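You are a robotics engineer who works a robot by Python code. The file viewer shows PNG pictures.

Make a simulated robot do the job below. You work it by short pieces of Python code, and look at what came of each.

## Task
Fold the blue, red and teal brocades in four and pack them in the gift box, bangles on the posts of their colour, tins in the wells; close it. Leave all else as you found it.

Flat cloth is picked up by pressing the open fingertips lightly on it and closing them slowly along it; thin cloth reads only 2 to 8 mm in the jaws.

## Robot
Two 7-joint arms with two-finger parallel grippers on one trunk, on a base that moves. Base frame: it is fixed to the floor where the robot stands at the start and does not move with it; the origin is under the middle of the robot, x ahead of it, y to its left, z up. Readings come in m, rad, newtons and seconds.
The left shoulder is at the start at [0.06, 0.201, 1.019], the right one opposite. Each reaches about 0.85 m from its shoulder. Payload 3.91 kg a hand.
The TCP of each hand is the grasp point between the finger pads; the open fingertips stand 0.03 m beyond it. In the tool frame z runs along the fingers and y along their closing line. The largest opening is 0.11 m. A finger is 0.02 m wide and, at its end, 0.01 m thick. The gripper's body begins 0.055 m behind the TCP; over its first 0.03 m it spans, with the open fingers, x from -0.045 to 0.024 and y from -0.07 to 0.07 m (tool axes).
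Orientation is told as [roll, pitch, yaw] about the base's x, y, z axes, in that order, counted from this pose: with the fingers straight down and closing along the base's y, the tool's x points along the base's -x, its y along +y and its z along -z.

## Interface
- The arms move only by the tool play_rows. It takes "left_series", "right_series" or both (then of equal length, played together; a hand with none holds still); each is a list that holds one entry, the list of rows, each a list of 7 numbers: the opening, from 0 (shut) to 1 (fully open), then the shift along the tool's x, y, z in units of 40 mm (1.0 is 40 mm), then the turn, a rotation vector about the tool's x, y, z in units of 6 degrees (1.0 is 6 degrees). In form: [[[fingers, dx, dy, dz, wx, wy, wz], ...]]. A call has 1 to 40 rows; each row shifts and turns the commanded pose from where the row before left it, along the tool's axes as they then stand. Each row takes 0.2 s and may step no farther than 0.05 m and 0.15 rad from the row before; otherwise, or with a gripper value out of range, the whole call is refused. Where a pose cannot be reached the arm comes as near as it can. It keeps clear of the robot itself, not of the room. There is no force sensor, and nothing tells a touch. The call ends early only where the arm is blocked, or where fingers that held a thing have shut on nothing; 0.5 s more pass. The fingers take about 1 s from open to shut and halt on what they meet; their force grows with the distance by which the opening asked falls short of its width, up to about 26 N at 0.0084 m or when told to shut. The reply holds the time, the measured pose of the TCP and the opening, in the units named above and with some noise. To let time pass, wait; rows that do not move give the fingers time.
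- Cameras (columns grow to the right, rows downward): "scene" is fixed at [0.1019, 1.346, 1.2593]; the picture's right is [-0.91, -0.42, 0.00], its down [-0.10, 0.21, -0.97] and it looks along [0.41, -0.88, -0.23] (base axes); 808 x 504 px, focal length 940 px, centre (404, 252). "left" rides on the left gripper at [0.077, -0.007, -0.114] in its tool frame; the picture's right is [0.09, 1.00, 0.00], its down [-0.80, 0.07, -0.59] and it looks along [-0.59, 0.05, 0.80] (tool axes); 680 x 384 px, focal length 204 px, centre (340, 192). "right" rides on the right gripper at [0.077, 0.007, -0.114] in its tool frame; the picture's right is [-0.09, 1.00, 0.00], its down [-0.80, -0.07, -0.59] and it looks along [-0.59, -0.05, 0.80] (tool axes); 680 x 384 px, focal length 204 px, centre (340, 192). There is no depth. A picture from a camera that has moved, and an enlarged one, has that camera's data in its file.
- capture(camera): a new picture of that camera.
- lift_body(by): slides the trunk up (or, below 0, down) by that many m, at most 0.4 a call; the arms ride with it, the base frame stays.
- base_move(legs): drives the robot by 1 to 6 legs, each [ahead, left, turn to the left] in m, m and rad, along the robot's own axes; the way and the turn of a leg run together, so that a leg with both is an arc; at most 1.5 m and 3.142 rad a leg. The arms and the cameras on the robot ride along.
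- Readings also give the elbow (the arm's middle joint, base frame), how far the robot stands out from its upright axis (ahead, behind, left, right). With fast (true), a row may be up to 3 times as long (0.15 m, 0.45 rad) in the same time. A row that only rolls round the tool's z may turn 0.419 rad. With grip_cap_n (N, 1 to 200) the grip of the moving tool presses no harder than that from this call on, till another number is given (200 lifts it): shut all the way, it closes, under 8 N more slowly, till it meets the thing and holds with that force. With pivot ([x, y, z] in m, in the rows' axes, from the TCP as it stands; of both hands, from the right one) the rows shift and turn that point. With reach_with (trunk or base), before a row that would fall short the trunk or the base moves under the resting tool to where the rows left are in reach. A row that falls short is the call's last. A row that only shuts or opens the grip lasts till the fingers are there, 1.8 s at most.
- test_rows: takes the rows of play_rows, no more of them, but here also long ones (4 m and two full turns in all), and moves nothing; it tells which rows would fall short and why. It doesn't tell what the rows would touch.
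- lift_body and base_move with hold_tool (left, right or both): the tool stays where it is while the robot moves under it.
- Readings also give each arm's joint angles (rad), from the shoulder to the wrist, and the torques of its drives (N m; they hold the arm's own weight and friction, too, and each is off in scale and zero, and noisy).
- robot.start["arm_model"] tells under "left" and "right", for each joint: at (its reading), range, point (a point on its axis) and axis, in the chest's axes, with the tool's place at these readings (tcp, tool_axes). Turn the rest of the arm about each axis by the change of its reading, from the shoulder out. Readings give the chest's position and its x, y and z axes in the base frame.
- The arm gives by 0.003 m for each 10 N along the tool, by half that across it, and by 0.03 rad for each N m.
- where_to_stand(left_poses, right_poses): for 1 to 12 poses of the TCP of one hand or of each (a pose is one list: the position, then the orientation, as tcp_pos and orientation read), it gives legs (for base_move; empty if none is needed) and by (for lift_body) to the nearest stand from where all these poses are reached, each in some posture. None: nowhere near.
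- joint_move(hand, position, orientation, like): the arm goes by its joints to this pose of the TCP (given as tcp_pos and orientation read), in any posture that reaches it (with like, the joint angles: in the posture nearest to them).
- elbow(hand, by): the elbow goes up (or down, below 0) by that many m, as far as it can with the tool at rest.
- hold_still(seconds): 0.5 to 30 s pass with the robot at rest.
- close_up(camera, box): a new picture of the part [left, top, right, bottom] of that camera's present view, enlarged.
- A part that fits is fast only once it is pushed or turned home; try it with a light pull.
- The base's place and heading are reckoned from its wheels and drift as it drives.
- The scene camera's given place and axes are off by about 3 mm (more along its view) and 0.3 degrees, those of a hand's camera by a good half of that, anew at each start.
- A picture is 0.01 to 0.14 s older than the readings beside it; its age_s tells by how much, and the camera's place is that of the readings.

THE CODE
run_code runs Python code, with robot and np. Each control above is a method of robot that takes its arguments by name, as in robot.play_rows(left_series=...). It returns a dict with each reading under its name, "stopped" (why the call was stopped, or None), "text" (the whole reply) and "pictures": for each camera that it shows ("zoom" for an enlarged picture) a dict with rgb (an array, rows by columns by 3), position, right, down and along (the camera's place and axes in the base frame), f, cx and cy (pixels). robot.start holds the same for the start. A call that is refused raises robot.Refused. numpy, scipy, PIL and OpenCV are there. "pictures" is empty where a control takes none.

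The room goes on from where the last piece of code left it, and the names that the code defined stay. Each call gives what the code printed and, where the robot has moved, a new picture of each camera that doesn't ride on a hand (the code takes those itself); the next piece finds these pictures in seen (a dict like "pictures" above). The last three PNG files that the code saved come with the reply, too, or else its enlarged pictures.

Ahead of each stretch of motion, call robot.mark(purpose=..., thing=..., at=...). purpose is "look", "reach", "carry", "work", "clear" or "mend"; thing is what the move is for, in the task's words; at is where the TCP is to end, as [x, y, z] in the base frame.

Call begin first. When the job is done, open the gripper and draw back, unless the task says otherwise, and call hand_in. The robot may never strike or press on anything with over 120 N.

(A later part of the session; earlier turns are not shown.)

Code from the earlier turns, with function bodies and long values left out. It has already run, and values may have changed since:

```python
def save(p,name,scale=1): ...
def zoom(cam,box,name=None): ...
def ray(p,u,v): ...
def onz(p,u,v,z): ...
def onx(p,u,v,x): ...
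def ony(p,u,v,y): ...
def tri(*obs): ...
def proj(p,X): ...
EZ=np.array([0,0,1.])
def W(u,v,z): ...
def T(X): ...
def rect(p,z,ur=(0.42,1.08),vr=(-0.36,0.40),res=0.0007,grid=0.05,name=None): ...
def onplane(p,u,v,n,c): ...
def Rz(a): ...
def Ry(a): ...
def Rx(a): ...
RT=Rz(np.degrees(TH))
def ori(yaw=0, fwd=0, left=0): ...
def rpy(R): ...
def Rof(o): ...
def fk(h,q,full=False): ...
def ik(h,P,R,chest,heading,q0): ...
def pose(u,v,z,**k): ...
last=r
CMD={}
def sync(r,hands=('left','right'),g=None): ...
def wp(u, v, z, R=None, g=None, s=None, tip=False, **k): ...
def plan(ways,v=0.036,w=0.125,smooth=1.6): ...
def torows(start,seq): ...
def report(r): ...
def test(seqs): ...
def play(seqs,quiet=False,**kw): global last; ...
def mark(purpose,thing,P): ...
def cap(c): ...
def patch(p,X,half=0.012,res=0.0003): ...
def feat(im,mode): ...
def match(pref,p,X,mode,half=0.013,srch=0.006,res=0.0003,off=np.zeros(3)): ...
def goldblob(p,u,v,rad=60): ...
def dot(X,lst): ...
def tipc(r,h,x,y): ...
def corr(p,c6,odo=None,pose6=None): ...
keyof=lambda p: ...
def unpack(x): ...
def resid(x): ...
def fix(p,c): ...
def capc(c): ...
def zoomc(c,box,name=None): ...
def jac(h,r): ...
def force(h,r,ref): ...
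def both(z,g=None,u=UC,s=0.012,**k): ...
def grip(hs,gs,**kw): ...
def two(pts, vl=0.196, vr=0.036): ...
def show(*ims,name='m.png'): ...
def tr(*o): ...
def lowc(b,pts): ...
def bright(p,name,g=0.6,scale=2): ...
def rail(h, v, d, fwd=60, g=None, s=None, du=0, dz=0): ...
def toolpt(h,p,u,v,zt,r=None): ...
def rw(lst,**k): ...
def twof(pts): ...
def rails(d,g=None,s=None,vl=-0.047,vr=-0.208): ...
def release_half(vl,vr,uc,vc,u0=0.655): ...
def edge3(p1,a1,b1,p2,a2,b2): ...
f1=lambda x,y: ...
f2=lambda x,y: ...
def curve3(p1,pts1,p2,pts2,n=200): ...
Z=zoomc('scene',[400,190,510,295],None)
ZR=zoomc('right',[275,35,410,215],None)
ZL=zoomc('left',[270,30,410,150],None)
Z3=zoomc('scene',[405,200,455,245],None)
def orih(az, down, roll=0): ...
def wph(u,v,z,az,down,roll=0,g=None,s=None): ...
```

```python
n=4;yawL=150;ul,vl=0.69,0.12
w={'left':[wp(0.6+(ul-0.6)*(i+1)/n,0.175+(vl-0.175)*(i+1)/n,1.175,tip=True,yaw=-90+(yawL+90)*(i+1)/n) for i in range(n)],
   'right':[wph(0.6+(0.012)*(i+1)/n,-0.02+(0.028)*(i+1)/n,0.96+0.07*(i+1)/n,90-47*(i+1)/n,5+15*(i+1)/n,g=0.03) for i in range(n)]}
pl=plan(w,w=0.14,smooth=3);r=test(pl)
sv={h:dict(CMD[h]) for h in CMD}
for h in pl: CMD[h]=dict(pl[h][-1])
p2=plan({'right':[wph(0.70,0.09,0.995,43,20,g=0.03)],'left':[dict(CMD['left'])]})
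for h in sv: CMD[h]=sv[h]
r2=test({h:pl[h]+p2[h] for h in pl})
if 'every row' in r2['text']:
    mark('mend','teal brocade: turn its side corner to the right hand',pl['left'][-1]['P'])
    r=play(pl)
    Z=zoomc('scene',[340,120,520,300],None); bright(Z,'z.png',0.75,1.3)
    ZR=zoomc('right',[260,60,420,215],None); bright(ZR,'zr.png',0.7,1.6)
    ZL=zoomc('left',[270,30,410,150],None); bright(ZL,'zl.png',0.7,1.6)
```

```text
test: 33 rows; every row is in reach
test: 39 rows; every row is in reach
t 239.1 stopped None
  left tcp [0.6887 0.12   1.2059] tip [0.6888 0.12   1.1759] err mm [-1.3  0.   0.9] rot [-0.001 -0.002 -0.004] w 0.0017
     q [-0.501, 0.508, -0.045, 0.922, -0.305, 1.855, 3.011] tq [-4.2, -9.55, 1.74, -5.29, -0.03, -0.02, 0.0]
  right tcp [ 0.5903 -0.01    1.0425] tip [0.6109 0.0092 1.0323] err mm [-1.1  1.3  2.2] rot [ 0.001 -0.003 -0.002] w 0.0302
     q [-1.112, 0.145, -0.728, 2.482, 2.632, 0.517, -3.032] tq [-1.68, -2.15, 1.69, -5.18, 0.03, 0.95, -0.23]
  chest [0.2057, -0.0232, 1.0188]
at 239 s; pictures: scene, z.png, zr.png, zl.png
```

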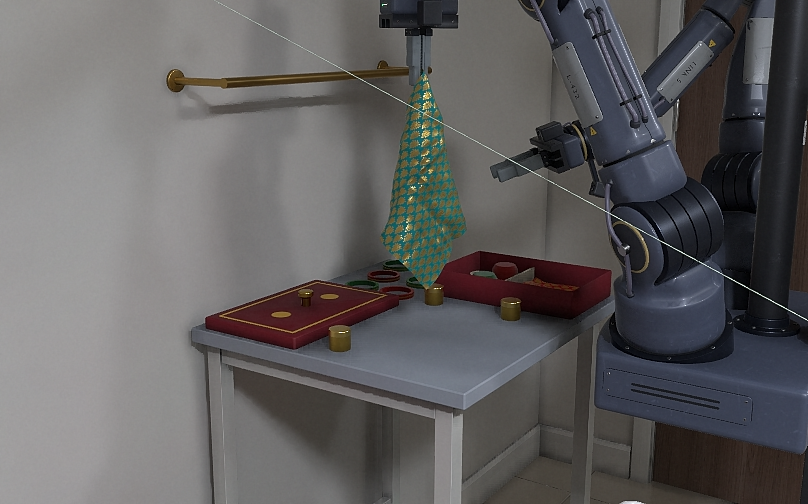

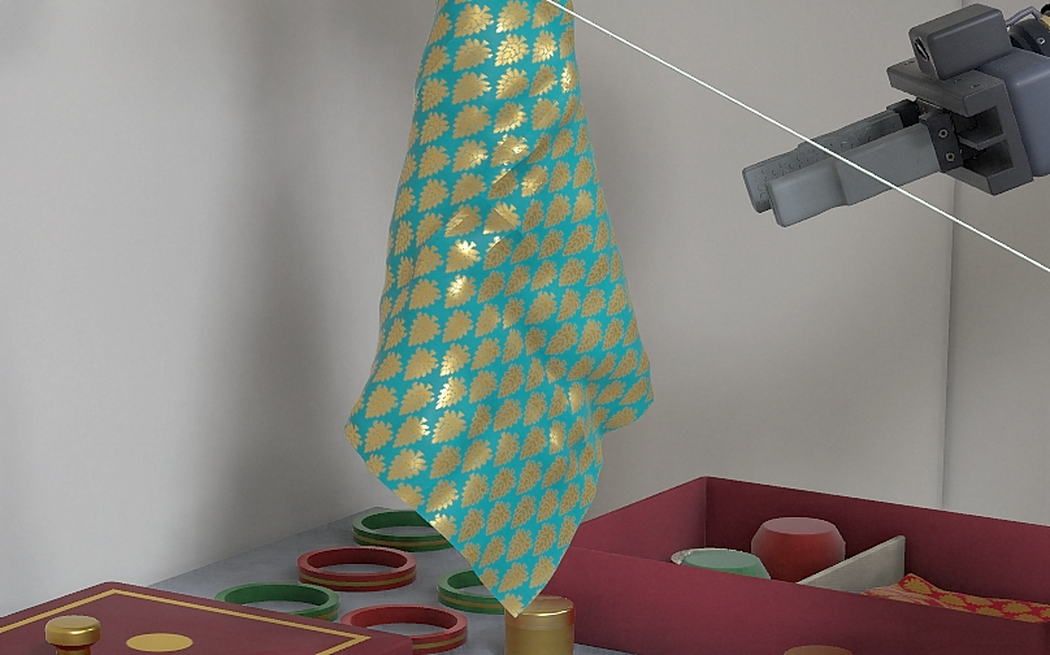

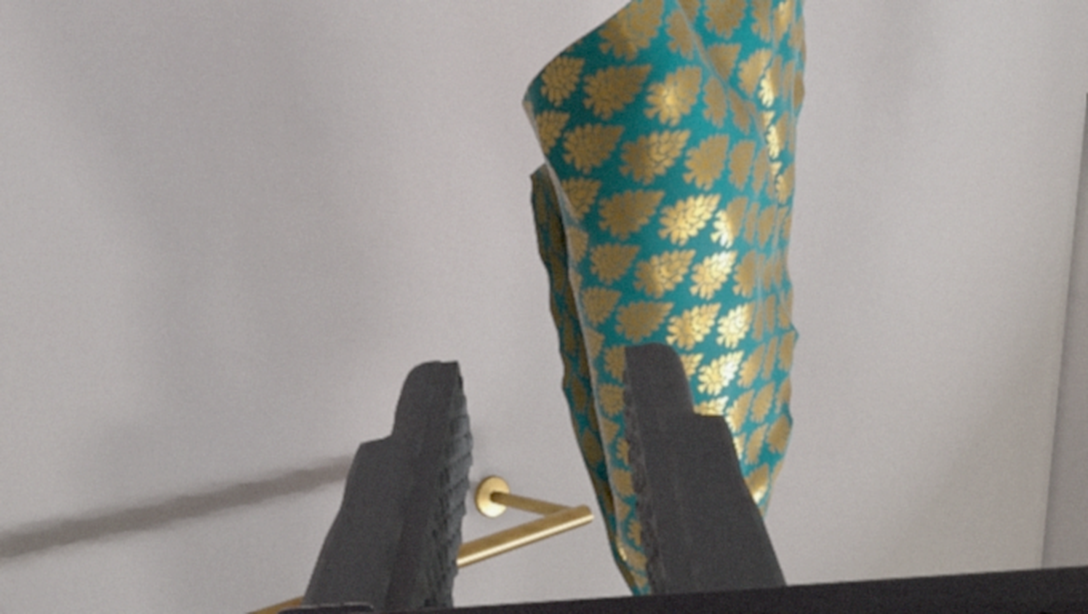

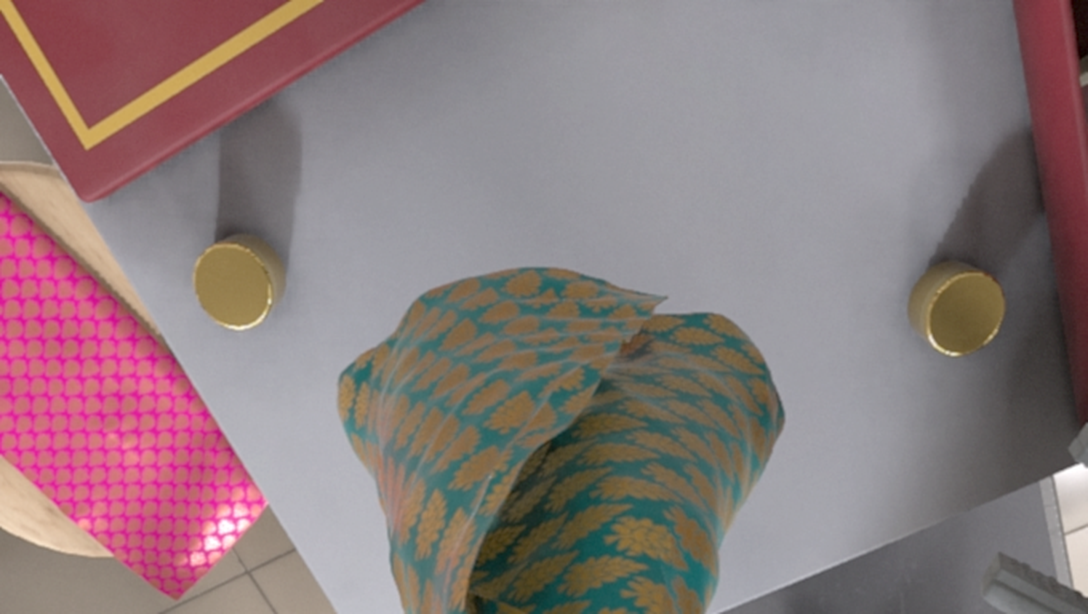

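```python
ZR=zoomc('right',[310,70,390,150],None); bright(ZR,'zr.png',0.55,1.6)
ZL=zoomc('left',[335,65,400,125],None); bright(ZL,'zl.png',0.6,1.6)
```

```text
at 239 s; pictures: zr.png, zl.png
```

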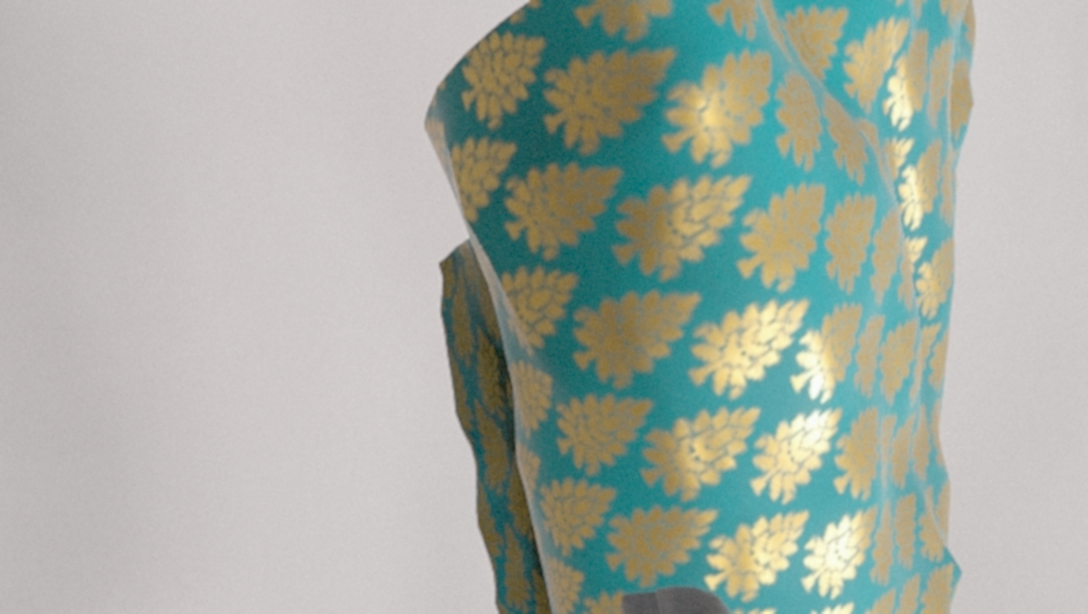

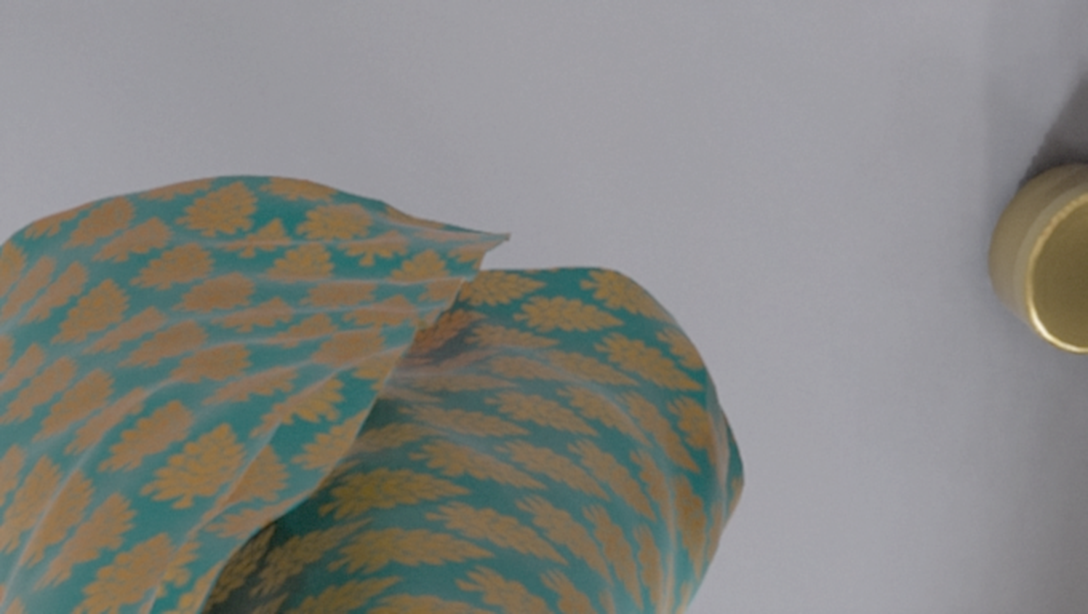

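```python
P,e=tr((ZR,*f2(441,263)),(ZL,*f2(510,235)));print(P,e)
az=np.radians(43);A_=np.array([np.cos(az),np.sin(az),0]);N_=np.array([-np.sin(az),np.cos(az),0])
rel=lambda X:np.c_[(X-P)@A_,(X-P)@N_,(X-P)[...,2]].round(4)
c=curve3(ZR,[f2(*a) for a in [(441,263),(446,330),(457,410),(476,460),(480,520),(497,600)]],ZL,[f2(*a) for a in [(510,235),(485,255),(460,290),(420,330),(380,392),(350,452),(300,503),(245,545)]]);print(rel(c))
# lower edge of the flap and of the inner layer from the left camera, with the heights measured before
for pts in ([((510,235),0.987),((420,220),0.984),((330,187),0.980),((240,177),0.976),((100,200),0.968)],[((480,270),0.968),((560,268),0.966),((620,272),0.964),((680,330),0.961),((715,390),0.96),((743,470),0.958)]):
    print(rel(np.array([T(onz(ZL,*f2(*a),z)) for a,z in pts])))
# silhouette of the inner layer seen from the right camera, at depths -0.02..0.02 from the corner
for a in [(427,125),(478,250),(512,370),(535,520)]:
    print(a,[rel(T(onplane(ZR,*f2(*a),W(*A_),W(*A_)@W(*P)+d))[None])[0] for d in (-0.03,-0.015,0.0)])
```

```text
[0.6924 0.0797 0.9791] [0.0002, 0.0002]
[276. 164.] [0.6924 0.0801 0.9791] 0.0 2
[279. 206.] [0.6941 0.0814 0.9889] 0.0 6
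[286. 256.] [0.696  0.084  1.0011] 0.0 15
[298. 288.] [0.6959 0.0873 1.0092] 0.0 29
[300. 325.] [0.6973 0.0884 1.019 ] 0.0 34
[311. 375.] [0.6988 0.0921 1.0328] 0.0001 50
[[ 0.0003  0.0002 -0.    ]
 [ 0.0024  0.0001  0.0097]
 [ 0.0056  0.0007  0.0219]
 [ 0.0077  0.0031  0.0301]
 [ 0.0095  0.0029  0.0399]
 [ 0.0131  0.0046  0.0537]]
[[ 0.0013 -0.0011  0.0079]
 [ 0.0137  0.0023  0.0049]
 [ 0.0271  0.0036  0.0009]
 [ 0.0395  0.0078 -0.0031]
 [ 0.0575  0.0196 -0.0111]]
[[ 0.0004  0.0072 -0.0111]
 [-0.0113  0.0026 -0.0131]
 [-0.0205 -0.0001 -0.0151]
 [-0.0339  0.0042 -0.0181]
 [-0.0437  0.0102 -0.0191]
 [-0.0547  0.0198 -0.0211]]
(427, 125) [array([-0.03 ,  0.001, -0.014]), array([-0.015 ,  0.0004, -0.0169]), array([-0.    , -0.0002, -0.0197])]
(478, 250) [array([-0.03  ,  0.0067,  0.0023]), array([-0.015 ,  0.0064,  0.0005]), array([-0.    ,  0.0062, -0.0014])]
(512, 370) [array([-0.03  ,  0.0102,  0.0184]), array([-0.015 ,  0.0102,  0.0176]), array([-0.    ,  0.0102,  0.0168])]
(535, 520) [array([-0.03  ,  0.012 ,  0.0393]), array([-0.015 ,  0.0121,  0.0398]), array([-0.    ,  0.0122,  0.0403])]
at 239 s; pictures: none, as the robot has not moved
```

```python
def at_(al,lat,z,g=0.024,s=None,dip=25):
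    X=P+A_*al+N_*lat+EZ*z
    return wph(*X,43,dip,g=g,s=s)
t25=np.tan(np.radians(25))
pl=plan({'right':[at_(-0.045,-0.012,0.006+0.065*t25,s=0.025),at_(-0.012,-0.0095,0.006+0.032*t25,s=0.012)]})
r=test(pl)
if 'every row' in r['text']:
    mark('mend','teal brocade: take its second corner with the right hand',at_(0.02,-0.0095,0.006)['P'])
    r=play(pl)
    ZR=zoomc('right',[300,105,390,195],None); bright(ZR,'zr.png',0.55,1.6)
    ZL=zoomc('left',[335,65,400,125],None); bright(ZL,'zl.png',0.6,1.6)
```

```text
test: 8 rows; every row is in reach
t 241.3 stopped None
  left tcp [0.6888 0.1204 1.2058] tip [0.6888 0.1204 1.1758] err mm [-1.2  0.4  0.8] rot [-0.001 -0.002 -0.004] w 0.0017
     q [-0.501, 0.508, -0.044, 0.922, -0.305, 1.857, 3.011] tq [-4.11, -10.14, 1.76, -5.06, 0.03, 0.02, 0.0]
  right tcp [0.67   0.0464 1.0152] tip [0.69   0.065  1.0027] err mm [-0.2  0.4  2.5] rot [ 0.001 -0.006 -0.001] w 0.0242
     q [-1.138, 0.569, -0.808, 2.18, 2.423, 0.578, -2.597] tq [-2.09, -7.89, 0.66, -5.82, 0.2, 0.71, -0.19]
  chest [0.206, -0.0229, 1.0183]
at 242 s; pictures: scene, zr.png, zl.png
```

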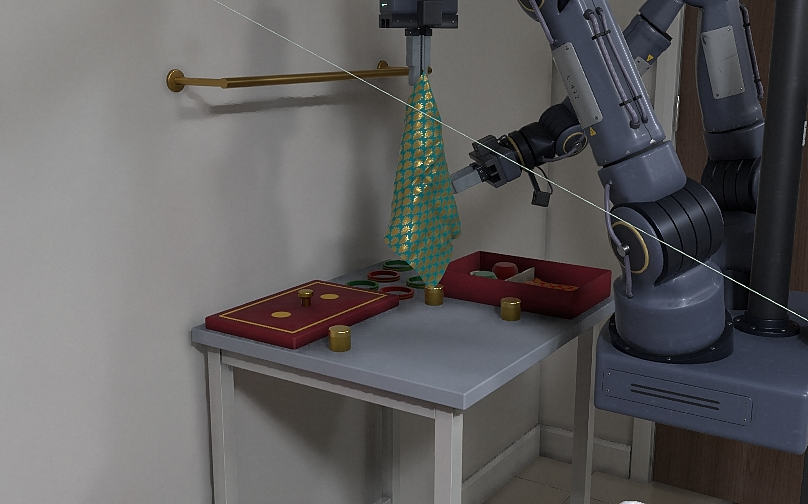

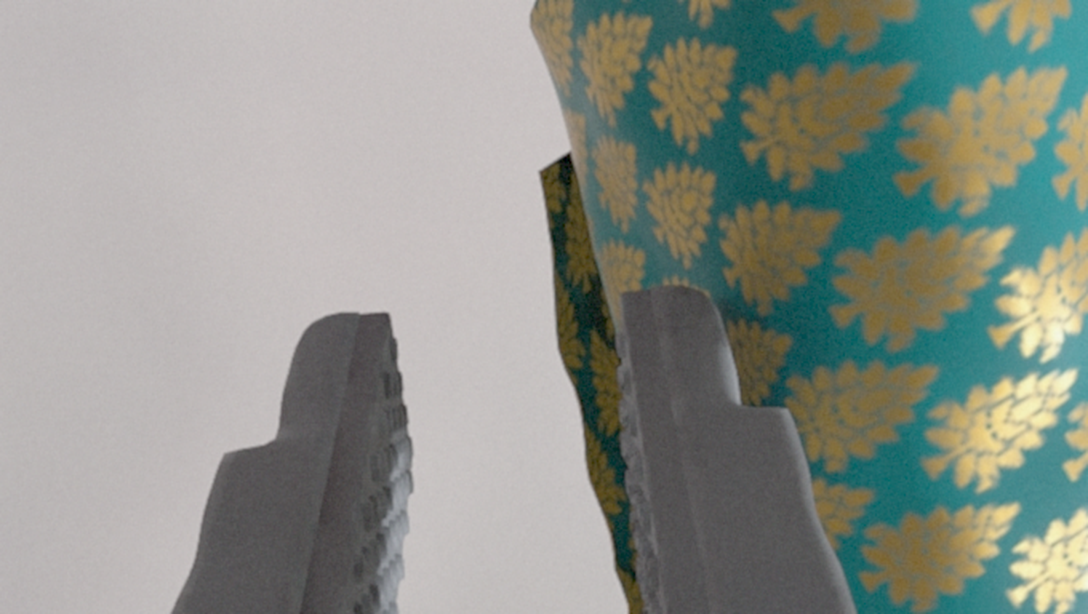

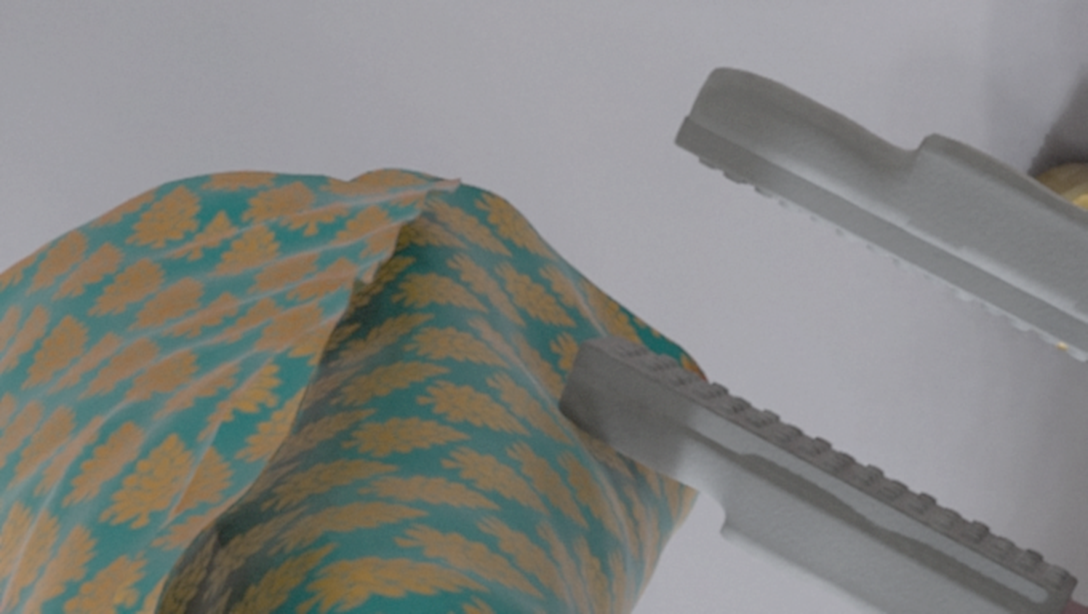

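```python
P1,e=tr((ZR,*f2(540,172)),(ZL,*f2(461,181)));print(P1,e,rel(P1[None]))
c=curve3(ZR,[f2(*a) for a in [(540,172),(552,250),(557,340),(580,400),(588,480),(615,540)]],ZL,[f2(*a) for a in [(461,181),(428,192),(400,230),(360,280),(325,345),(290,430),(245,495),(195,535),(160,600)]]);print(rel(c))
tipR=T(np.array(last['right_tcp_pos'])+0.03*Rof(last['right_orientation'])[:,2]);print('tip',rel(tipR[None]))
for pts in ([((350,180),0.968),((390,168),0.967),((470,185),0.965),((520,215),0.963),((600,290),0.961),((700,360),0.96)],):
    print(rel(np.array([T(onz(ZL,*f2(*a),z)) for a,z in pts])))
for a in [(532,20),(575,170),(600,270),(620,350)]:
    print(a,[rel(T(onplane(ZR,*f2(*a),W(*A_),W(*A_)@W(*P)+d))[None])[0] for d in (-0.015,0.0,0.01)])
ZL0=zoomc('left',[270,30,410,150],None); bright(ZL0,'zl.png',0.7,1.6)
Rr=capc('right'); bright(Rr,'r.png',0.7,2)
```

```text
[0.7024 0.0835 0.9789] [0.0004, 0.0004] [[ 0.0099 -0.0041 -0.0003]]
[338. 108.] [0.7024 0.0835 0.9789] 0.0004 0
[345. 156.] [0.7039 0.0854 0.9884] 0.0 4
[348. 212.] [0.7062 0.0872 0.9999] 0.0 9
[362. 250.] [0.7066 0.091  1.0082] 0.0 21
[368. 300.] [0.7076 0.0925 1.0194] 0.0 27
[384. 338.] [0.7072 0.0966 1.0285] 0.0 42
[[ 0.0099 -0.0041 -0.0003]
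 [ 0.0123 -0.0038  0.0092]
 [ 0.0152 -0.0039  0.0207]
 [ 0.018  -0.0015  0.029 ]
 [ 0.0199 -0.001   0.0402]
 [ 0.0224  0.0022  0.0493]]
tip [[-0.0118 -0.0091  0.0235]]
[[ 0.024   0.0035 -0.0111]
 [ 0.0189 -0.0001 -0.0121]
 [ 0.0066 -0.0022 -0.0141]
 [-0.0025 -0.0011 -0.0161]
 [-0.0191  0.004  -0.0181]
 [-0.039   0.0074 -0.0191]]
(532, 20) [array([-0.015 , -0.004 , -0.0137]), array([ 0.    , -0.0041, -0.0165]), array([ 0.01  , -0.0042, -0.0183])]
(575, 170) [array([-0.015 , -0.0005,  0.002 ]), array([-0.    , -0.0003,  0.0007]), array([ 0.01  , -0.0001, -0.0002])]
(600, 270) [array([-0.015 ,  0.0016,  0.0127]), array([0.    , 0.0019, 0.0124]), array([0.01  , 0.0022, 0.0123])]
(620, 350) [array([-0.015 ,  0.0032,  0.0215]), array([0.    , 0.0037, 0.0221]), array([0.01  , 0.0041, 0.0225])]
at 242 s; pictures: zl.png, r.png
```

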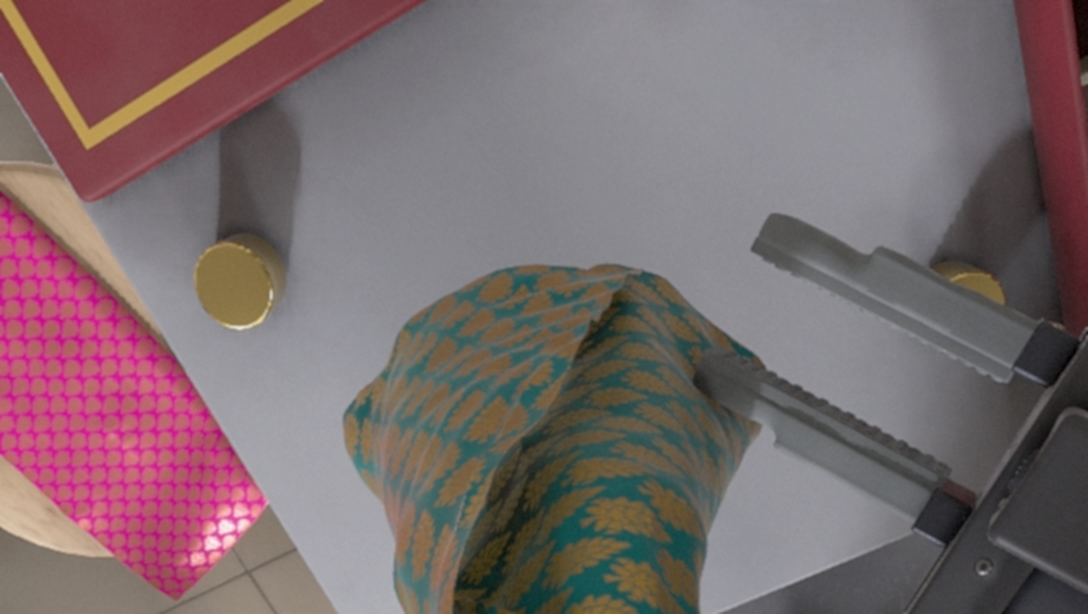

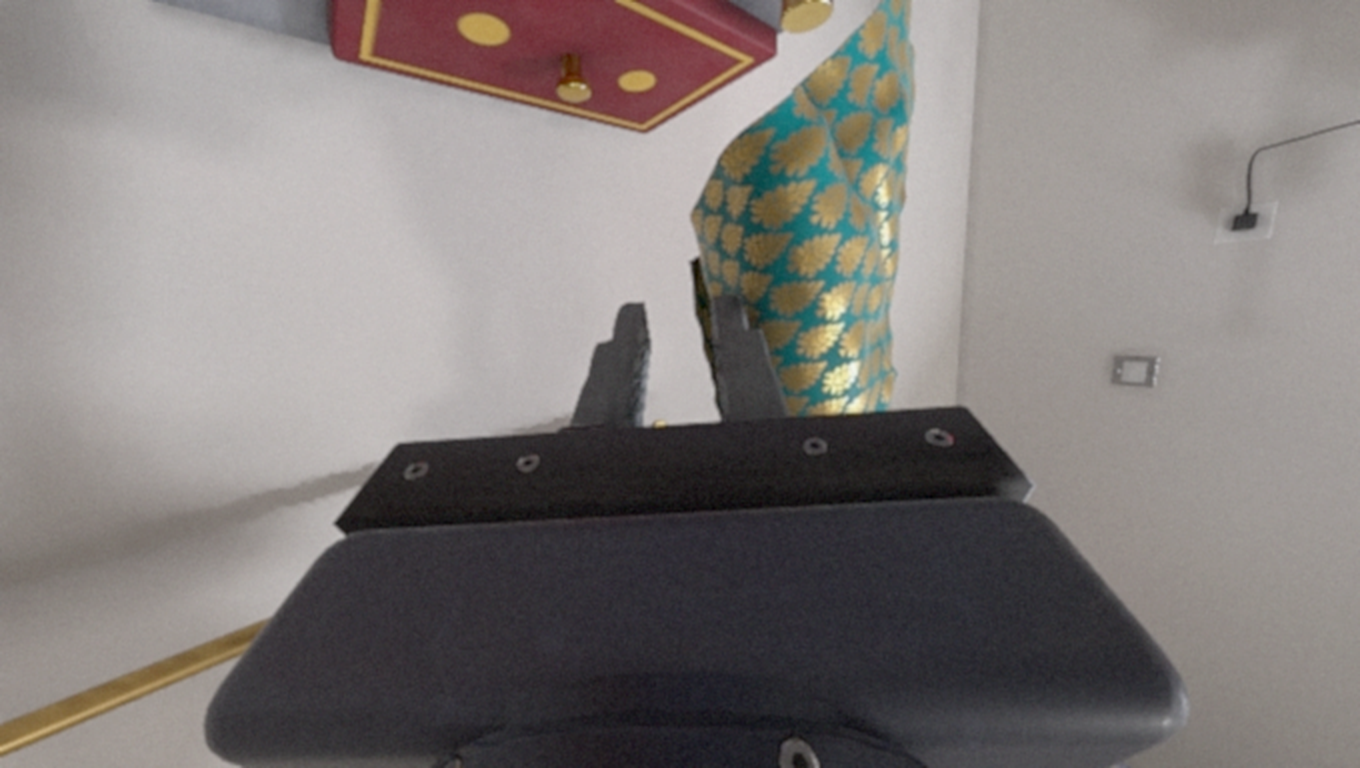

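```python
pl=plan({'right':[at_(0.006,-0.003,0.066,s=0.012)]})
r=test(pl)
if 'every row' in r['text']:
    r=play(pl)
    ZR=zoomc('right',[300,85,390,195],None); bright(ZR,'zr.png',0.55,1.6)
    ZL=zoomc('left',[325,65,400,135],None); bright(ZL,'zl.png',0.6,1.6)
```

```text
test: 6 rows; every row is in reach
t 243.5 stopped None
  left tcp [0.6887 0.1203 1.2059] tip [0.6887 0.1203 1.1759] err mm [-1.3  0.3  0.9] rot [-0.001 -0.002 -0.004] w 0.0017
     q [-0.501, 0.508, -0.044, 0.922, -0.305, 1.857, 3.011] tq [-3.93, -9.9, 1.58, -5.09, -0.05, -0.04, -0.03]
  right tcp [0.6777 0.0642 1.0599] tip [0.6976 0.0827 1.0474] err mm [-1.3  1.1  2.1] rot [ 0.001 -0.006 -0.001] w 0.0242
     q [-1.169, 0.475, -0.756, 2.079, 2.307, 0.38, -2.475] tq [-1.94, -8.02, 1.1, -6.76, 0.13, 0.68, -0.14]
  chest [0.2059, -0.023, 1.0183]
at 244 s; pictures: scene, zr.png, zl.png
```

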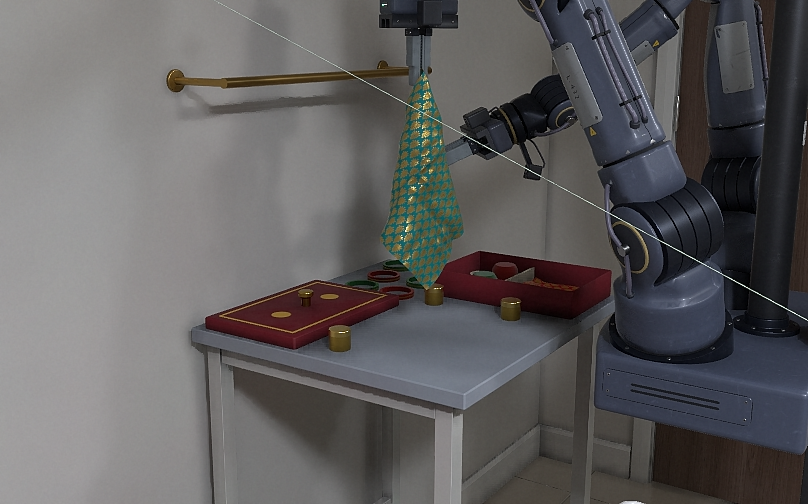

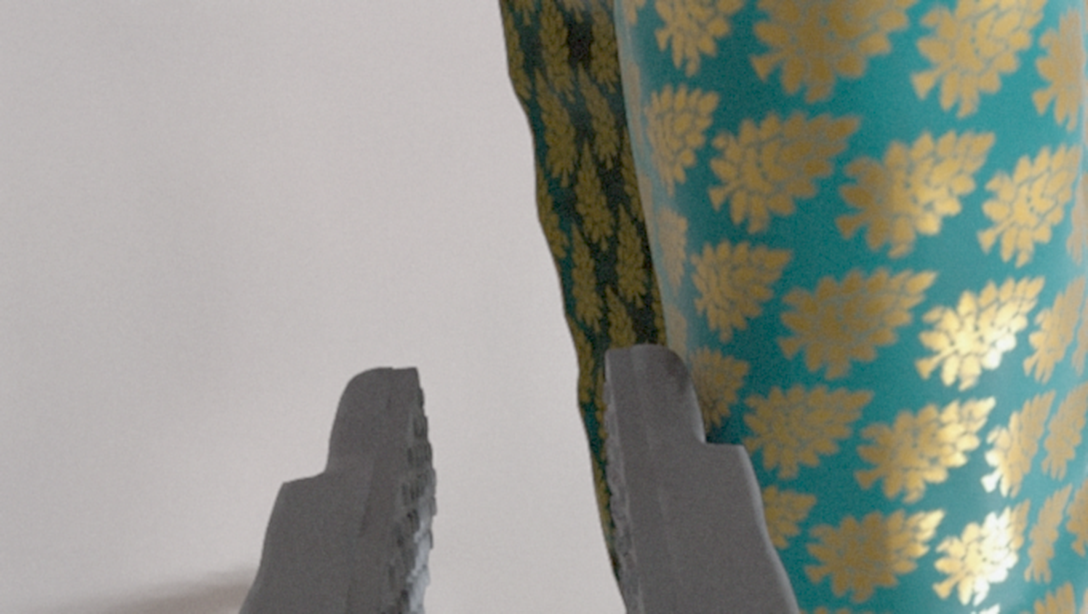

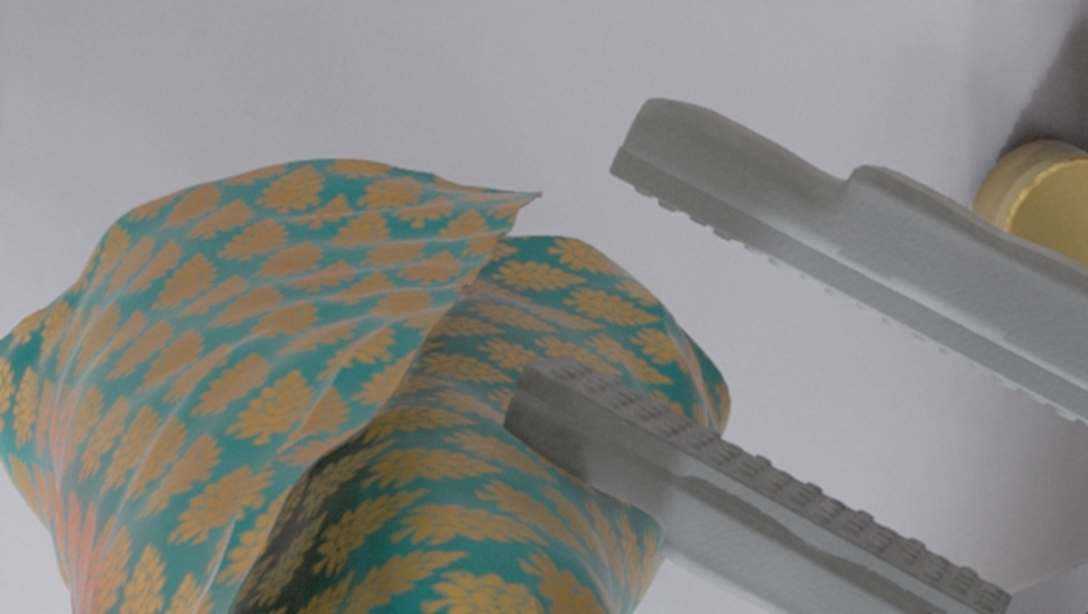

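```python
pl=plan({'right':[at_(0.017,-0.0045,0.045,s=0.012),at_(0.024,-0.008,0.004,s=0.012)]})
r=test(pl)
if 'every row' in r['text']:
    r=play(pl)
    ZR=zoomc('right',[300,105,390,215],None); bright(ZR,'zr.png',0.55,1.6)
    ZL=zoomc('left',[325,65,400,135],None); bright(ZL,'zl.png',0.6,1.6)
```

```text
test: 8 rows; every row is in reach
t 245.4 stopped None
  left tcp [0.6887 0.1204 1.2058] tip [0.6887 0.1204 1.1758] err mm [-1.3  0.4  0.8] rot [-0.001 -0.002 -0.004] w 0.0017
     q [-0.501, 0.508, -0.044, 0.922, -0.305, 1.857, 3.011] tq [-4.37, -9.66, 1.77, -5.15, -0.03, -0.02, 0.01]
  right tcp [0.695  0.0724 0.9975] tip [0.715 0.091 0.985] err mm [-0.5  0.7  1.7] rot [ 0.002 -0.006  0.   ] w 0.0242
     q [-1.096, 0.709, -0.766, 2.08, 2.471, 0.611, -2.567] tq [-2.56, -9.57, 0.38, -5.76, 0.38, 0.9, -0.27]
  chest [0.2061, -0.0228, 1.0184]
at 246 s; pictures: scene, zr.png, zl.png
```

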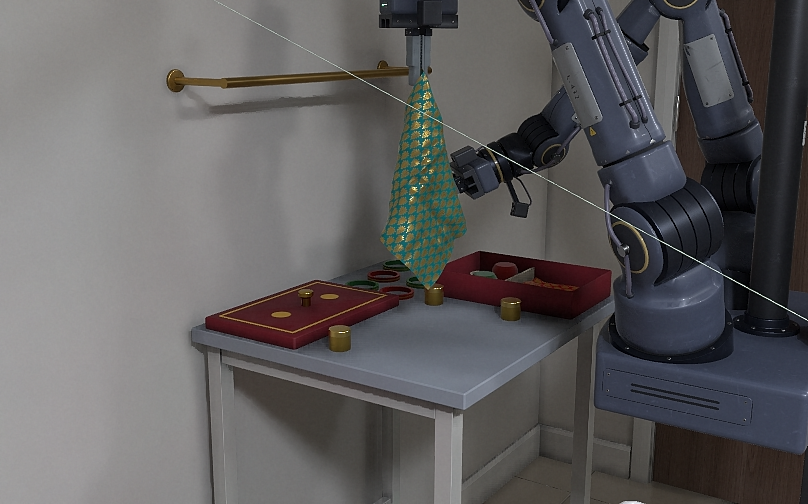

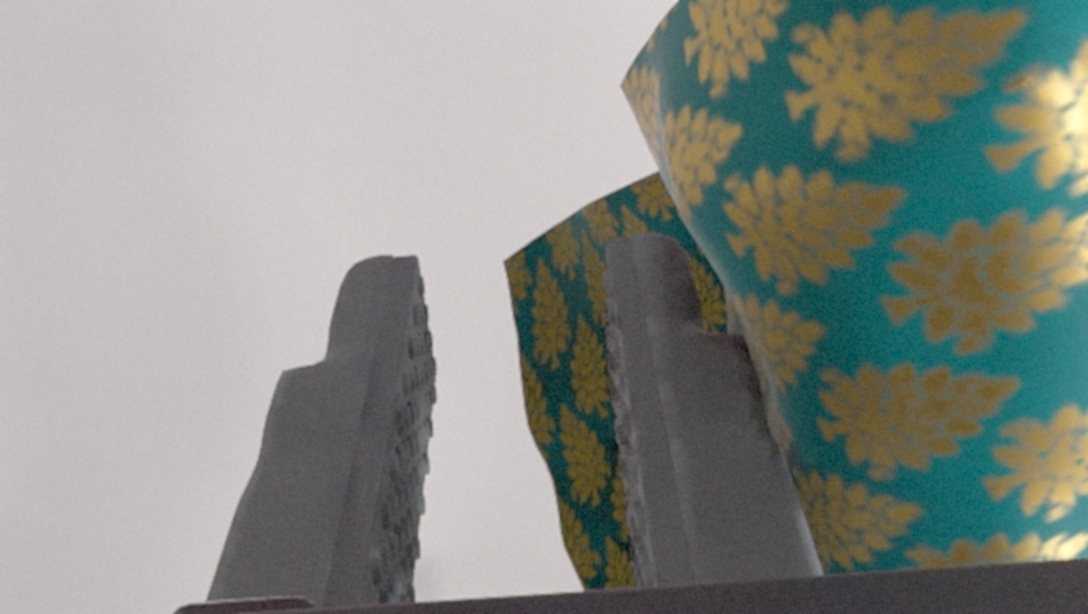

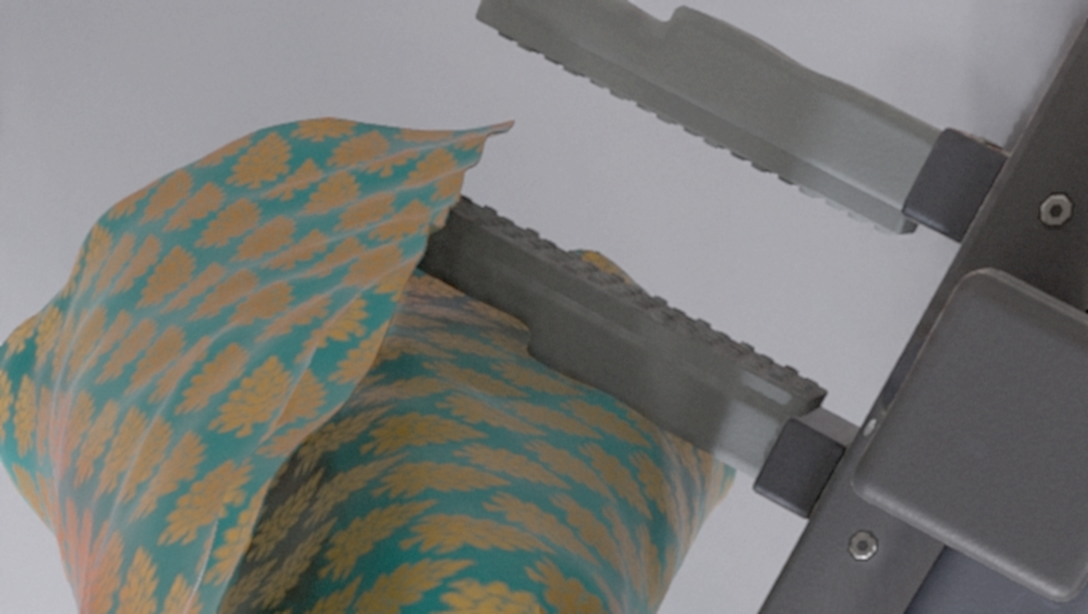

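```python
P1,e=tr((ZR,*f2(504,261)),(ZL,*f2(514,121)));print(P1,e,rel(P1[None]))
def intool(h,X,r=None):
    r=r or last;return (Rof(r[h+'_orientation']).T@(W(*X)-np.array(r[h+'_tcp_pos']))).round(4)
print('tool',intool('right',P1))
c=curve3(ZR,[f2(*a) for a in [(504,261),(518,340),(528,430),(550,480),(562,545)]],ZL,[f2(*a) for a in [(514,121),(486,140),(463,175),(440,225),(405,285),(375,360),(340,410),(290,455)]]);print([intool('right',x) for x in c])
c=curve3(ZR,[f2(*a) for a in [(504,261),(545,232),(590,202),(655,173)]],ZL,[f2(*a) for a in [(514,121),(470,129),(420,129),(370,124),(320,117),(270,125),(200,160)]]);print([intool('right',x) for x in c])
```

```text
[0.7068 0.0824 0.9784] [0.0, 0.0] [[ 0.0124 -0.0079 -0.0007]]
tool [ 0.0109 -0.0008  0.022 ]
[315. 163.] [0.7068 0.0824 0.9784] 0.0 0
[324. 212.] [0.7082 0.0848 0.9888] 0.0 7
[330. 269.] [0.7099 0.0867 1.0013] 0.0 13
[344. 300.] [0.7097 0.0899 1.0089] 0.0 25
[351. 341.] [0.7102 0.0918 1.0188] 0.0 33
[array([ 0.0109, -0.0008,  0.022 ]), array([0.0004, 0.0001, 0.02  ]), array([-0.0121,  0.0003,  0.0171]), array([-0.0198,  0.0028,  0.0158]), array([-0.0295,  0.0038,  0.0132])]
[315. 163.] [0.7068 0.0824 0.9784] 0.0 0
[341. 145.] [0.7098 0.0924 0.9751] 0.0 39
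[369. 126.] [0.7198 0.1111 0.971 ] 0.0 116
[409. 108.] [0.7228 0.1291 0.9668] 0.0 181
[array([ 0.0109, -0.0008,  0.022 ]), array([0.0101, 0.0046, 0.0315]), array([0.0055, 0.0114, 0.0515]), array([0.0032, 0.0226, 0.0664])]
at 246 s; pictures: none, as the robot has not moved
```

```python
c=CMD['right'];pl=plan({'right':[dict(P=c['P']+c['R']@np.array([-0.002,0.001,0.018]),R=c['R'],g=0.024,s=0.012)]})
r=play(pl)
ZR=zoomc('right',[300,105,390,215],None); bright(ZR,'zr.png',0.55,1.6)
ZL=zoomc('left',[325,65,400,135],None); bright(ZL,'zl.png',0.6,1.6)
```

```text
t 247.0 stopped None
  left tcp [0.6887 0.1205 1.2059] tip [0.6887 0.1205 1.1759] err mm [-1.3  0.5  0.9] rot [-0.001 -0.002 -0.004] w 0.0017
     q [-0.501, 0.508, -0.044, 0.922, -0.305, 1.857, 3.011] tq [-4.3, -9.85, 1.68, -5.38, -0.05, -0.05, -0.04]
  right tcp [0.707  0.0846 0.9923] tip [0.7269 0.1032 0.9798] err mm [-0.4  0.5  2.3] rot [ 0.001 -0.006  0.   ] w 0.0242
     q [-1.08, 0.757, -0.749, 2.026, 2.48, 0.607, -2.546] tq [-2.89, -11.34, -0.04, -5.14, 0.31, 0.78, -0.2]
  chest [0.2061, -0.0228, 1.0184]
at 247 s; pictures: scene, zr.png, zl.png
```

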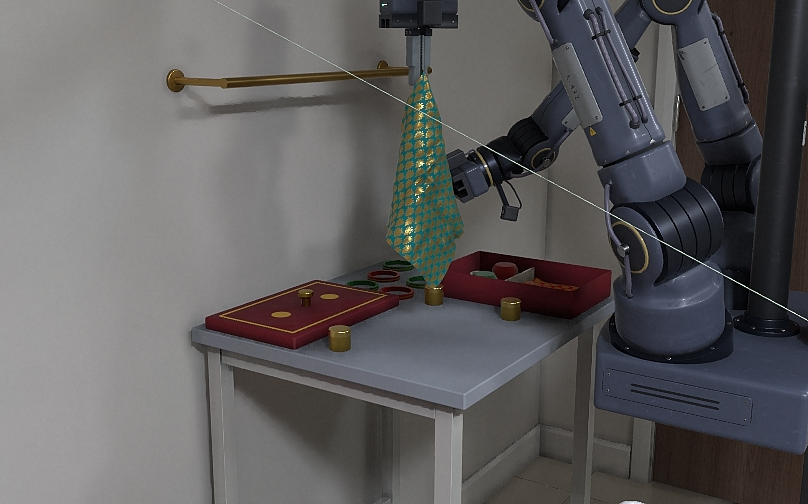

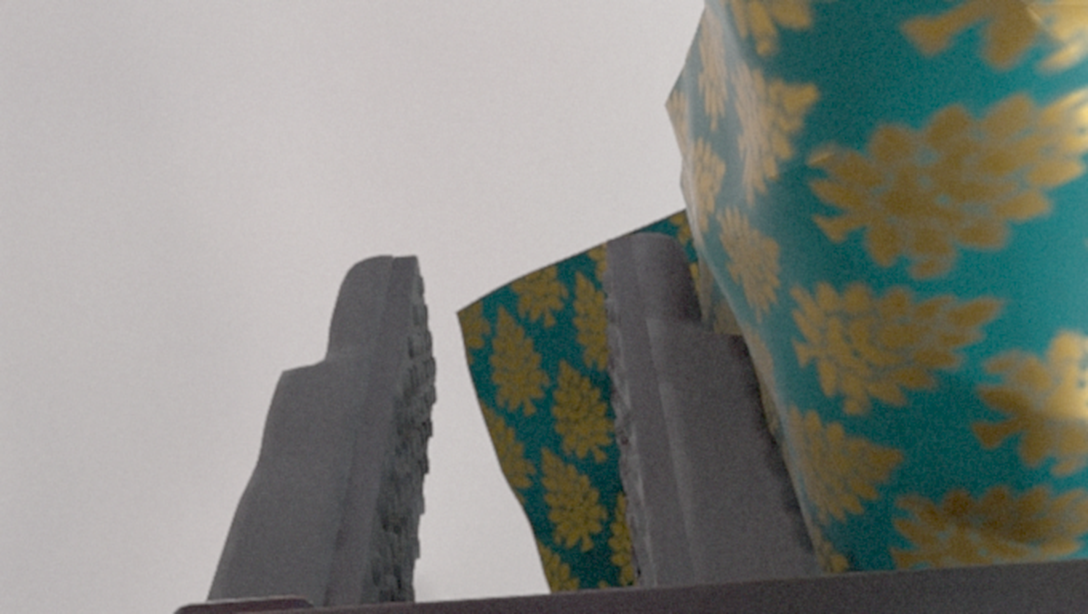

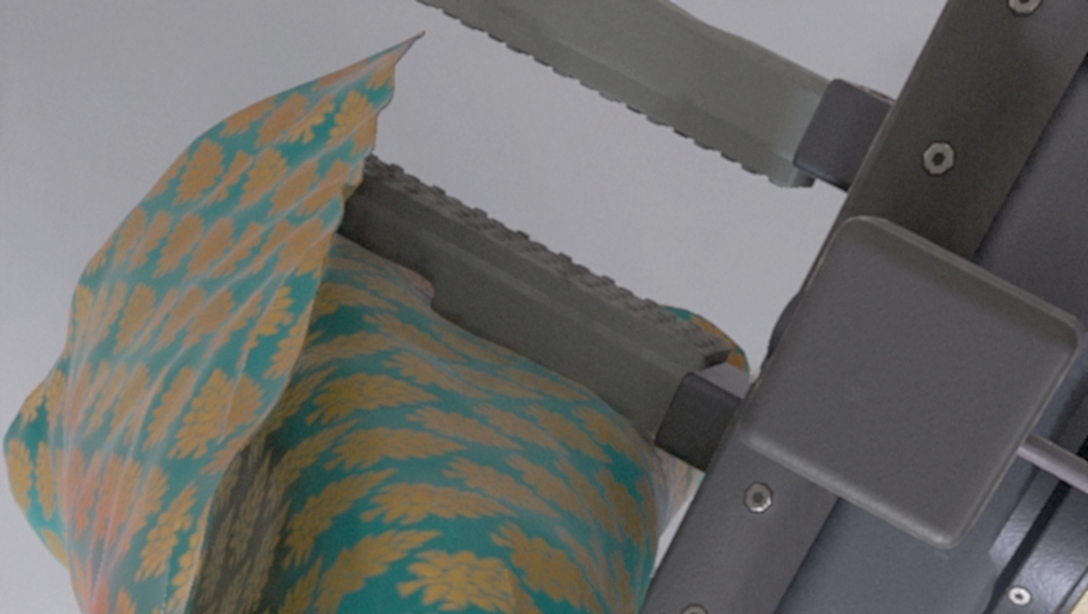

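```python
P1,e=tr((ZR,*f2(458,313)),(ZL,*f2(424,33)));print(P1,e,'tool',intool('right',P1))
c=curve3(ZR,[f2(*a) for a in [(458,313),(480,400),(505,480),(525,510),(545,580)]],ZL,[f2(*a) for a in [(424,33),(394,70),(393,95),(378,112),(362,180),(335,230),(310,320)]]);print([intool('right',x) for x in c])
c=curve3(ZR,[f2(*a) for a in [(458,313),(505,284),(560,262),(610,240),(680,211)]],ZL,[f2(*a) for a in [(424,33),(360,62),(300,85),(245,108),(200,138),(150,195),(90,260)]]);print([intool('right',x) for x in c])
```

```text
[0.7249 0.091  0.9794] [0.0001, 0.0001] tool [ 0.0044 -0.0075  0.0213]
[286. 196.] [0.7249 0.0912 0.9794] 0.0 1
[300. 250.] [0.725  0.0936 0.9913] 0.0 13
[316. 300.] [0.7249 0.0968 1.0029] 0.0 29
[328. 319.] [0.7227 0.0982 1.0072] 0.0 44
[341. 362.] [0.7226 0.1007 1.018 ] 0.0 59
[array([ 0.0044, -0.0074,  0.0214]), array([-0.0072, -0.0057,  0.018 ]), array([-0.0186, -0.0034,  0.015 ]), array([-0.0222, -0.0009,  0.0126]), array([-0.0327,  0.001 ,  0.0097])]
[286. 196.] [0.725  0.0913 0.9794] 0.0 1
[316. 178.] [0.7253 0.0999 0.9763] 0.0 27
[350. 164.] [0.7263 0.1112 0.9741] 0.0 60
[381. 150.] [0.7271 0.1225 0.9716] 0.0 92
[425. 132.] [0.725  0.1359 0.968 ] 0.0 130
[array([ 0.0043, -0.0074,  0.0215]), array([ 0.0046, -0.0013,  0.0283]), array([0.0031, 0.0063, 0.0369]), array([0.0019, 0.0139, 0.0455]), array([0.0019, 0.0253, 0.0539])]
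at 247 s; pictures: none, as the robot has not moved
```

```python
c=CMD['right'];tip=T(c['P']+c['R'][:,2]*0.03)
X=tip-A_*0.004-N_*0.001+EZ*0.0
pl=plan({'right':[wph(*X,63,25,g=0.024)]},w=0.09)
r=test(pl)
if 'every row' in r['text']:
    r=play(pl)
    ZR=zoomc('right',[300,105,390,215],None); bright(ZR,'zr.png',0.55,1.6)
    ZL=zoomc('left',[325,55,400,125],None); bright(ZL,'zl.png',0.6,1.6)
```

```text
test: 6 rows; every row is in reach
t 248.6 stopped None
  left tcp [0.6888 0.1202 1.2058] tip [0.6888 0.1202 1.1758] err mm [-1.2  0.2  0.8] rot [-0.001 -0.002 -0.004] w 0.0017
     q [-0.501, 0.506, -0.044, 0.923, -0.305, 1.855, 3.011] tq [-4.1, -10.03, 1.52, -5.22, -0.08, -0.03, 0.01]
  right tcp [0.7124 0.0742 0.9916] tip [0.7248 0.0984 0.9789] err mm [-0.3 -0.8  1.6] rot [-0.002 -0.001 -0.003] w 0.0242
     q [-0.805, 0.724, -0.646, 1.897, 1.866, 0.817, -2.339] tq [-3.57, -11.29, 1.33, -5.69, 0.44, 0.71, -0.14]
  chest [0.2063, -0.023, 1.0184]
at 249 s; pictures: scene, zr.png, zl.png
```

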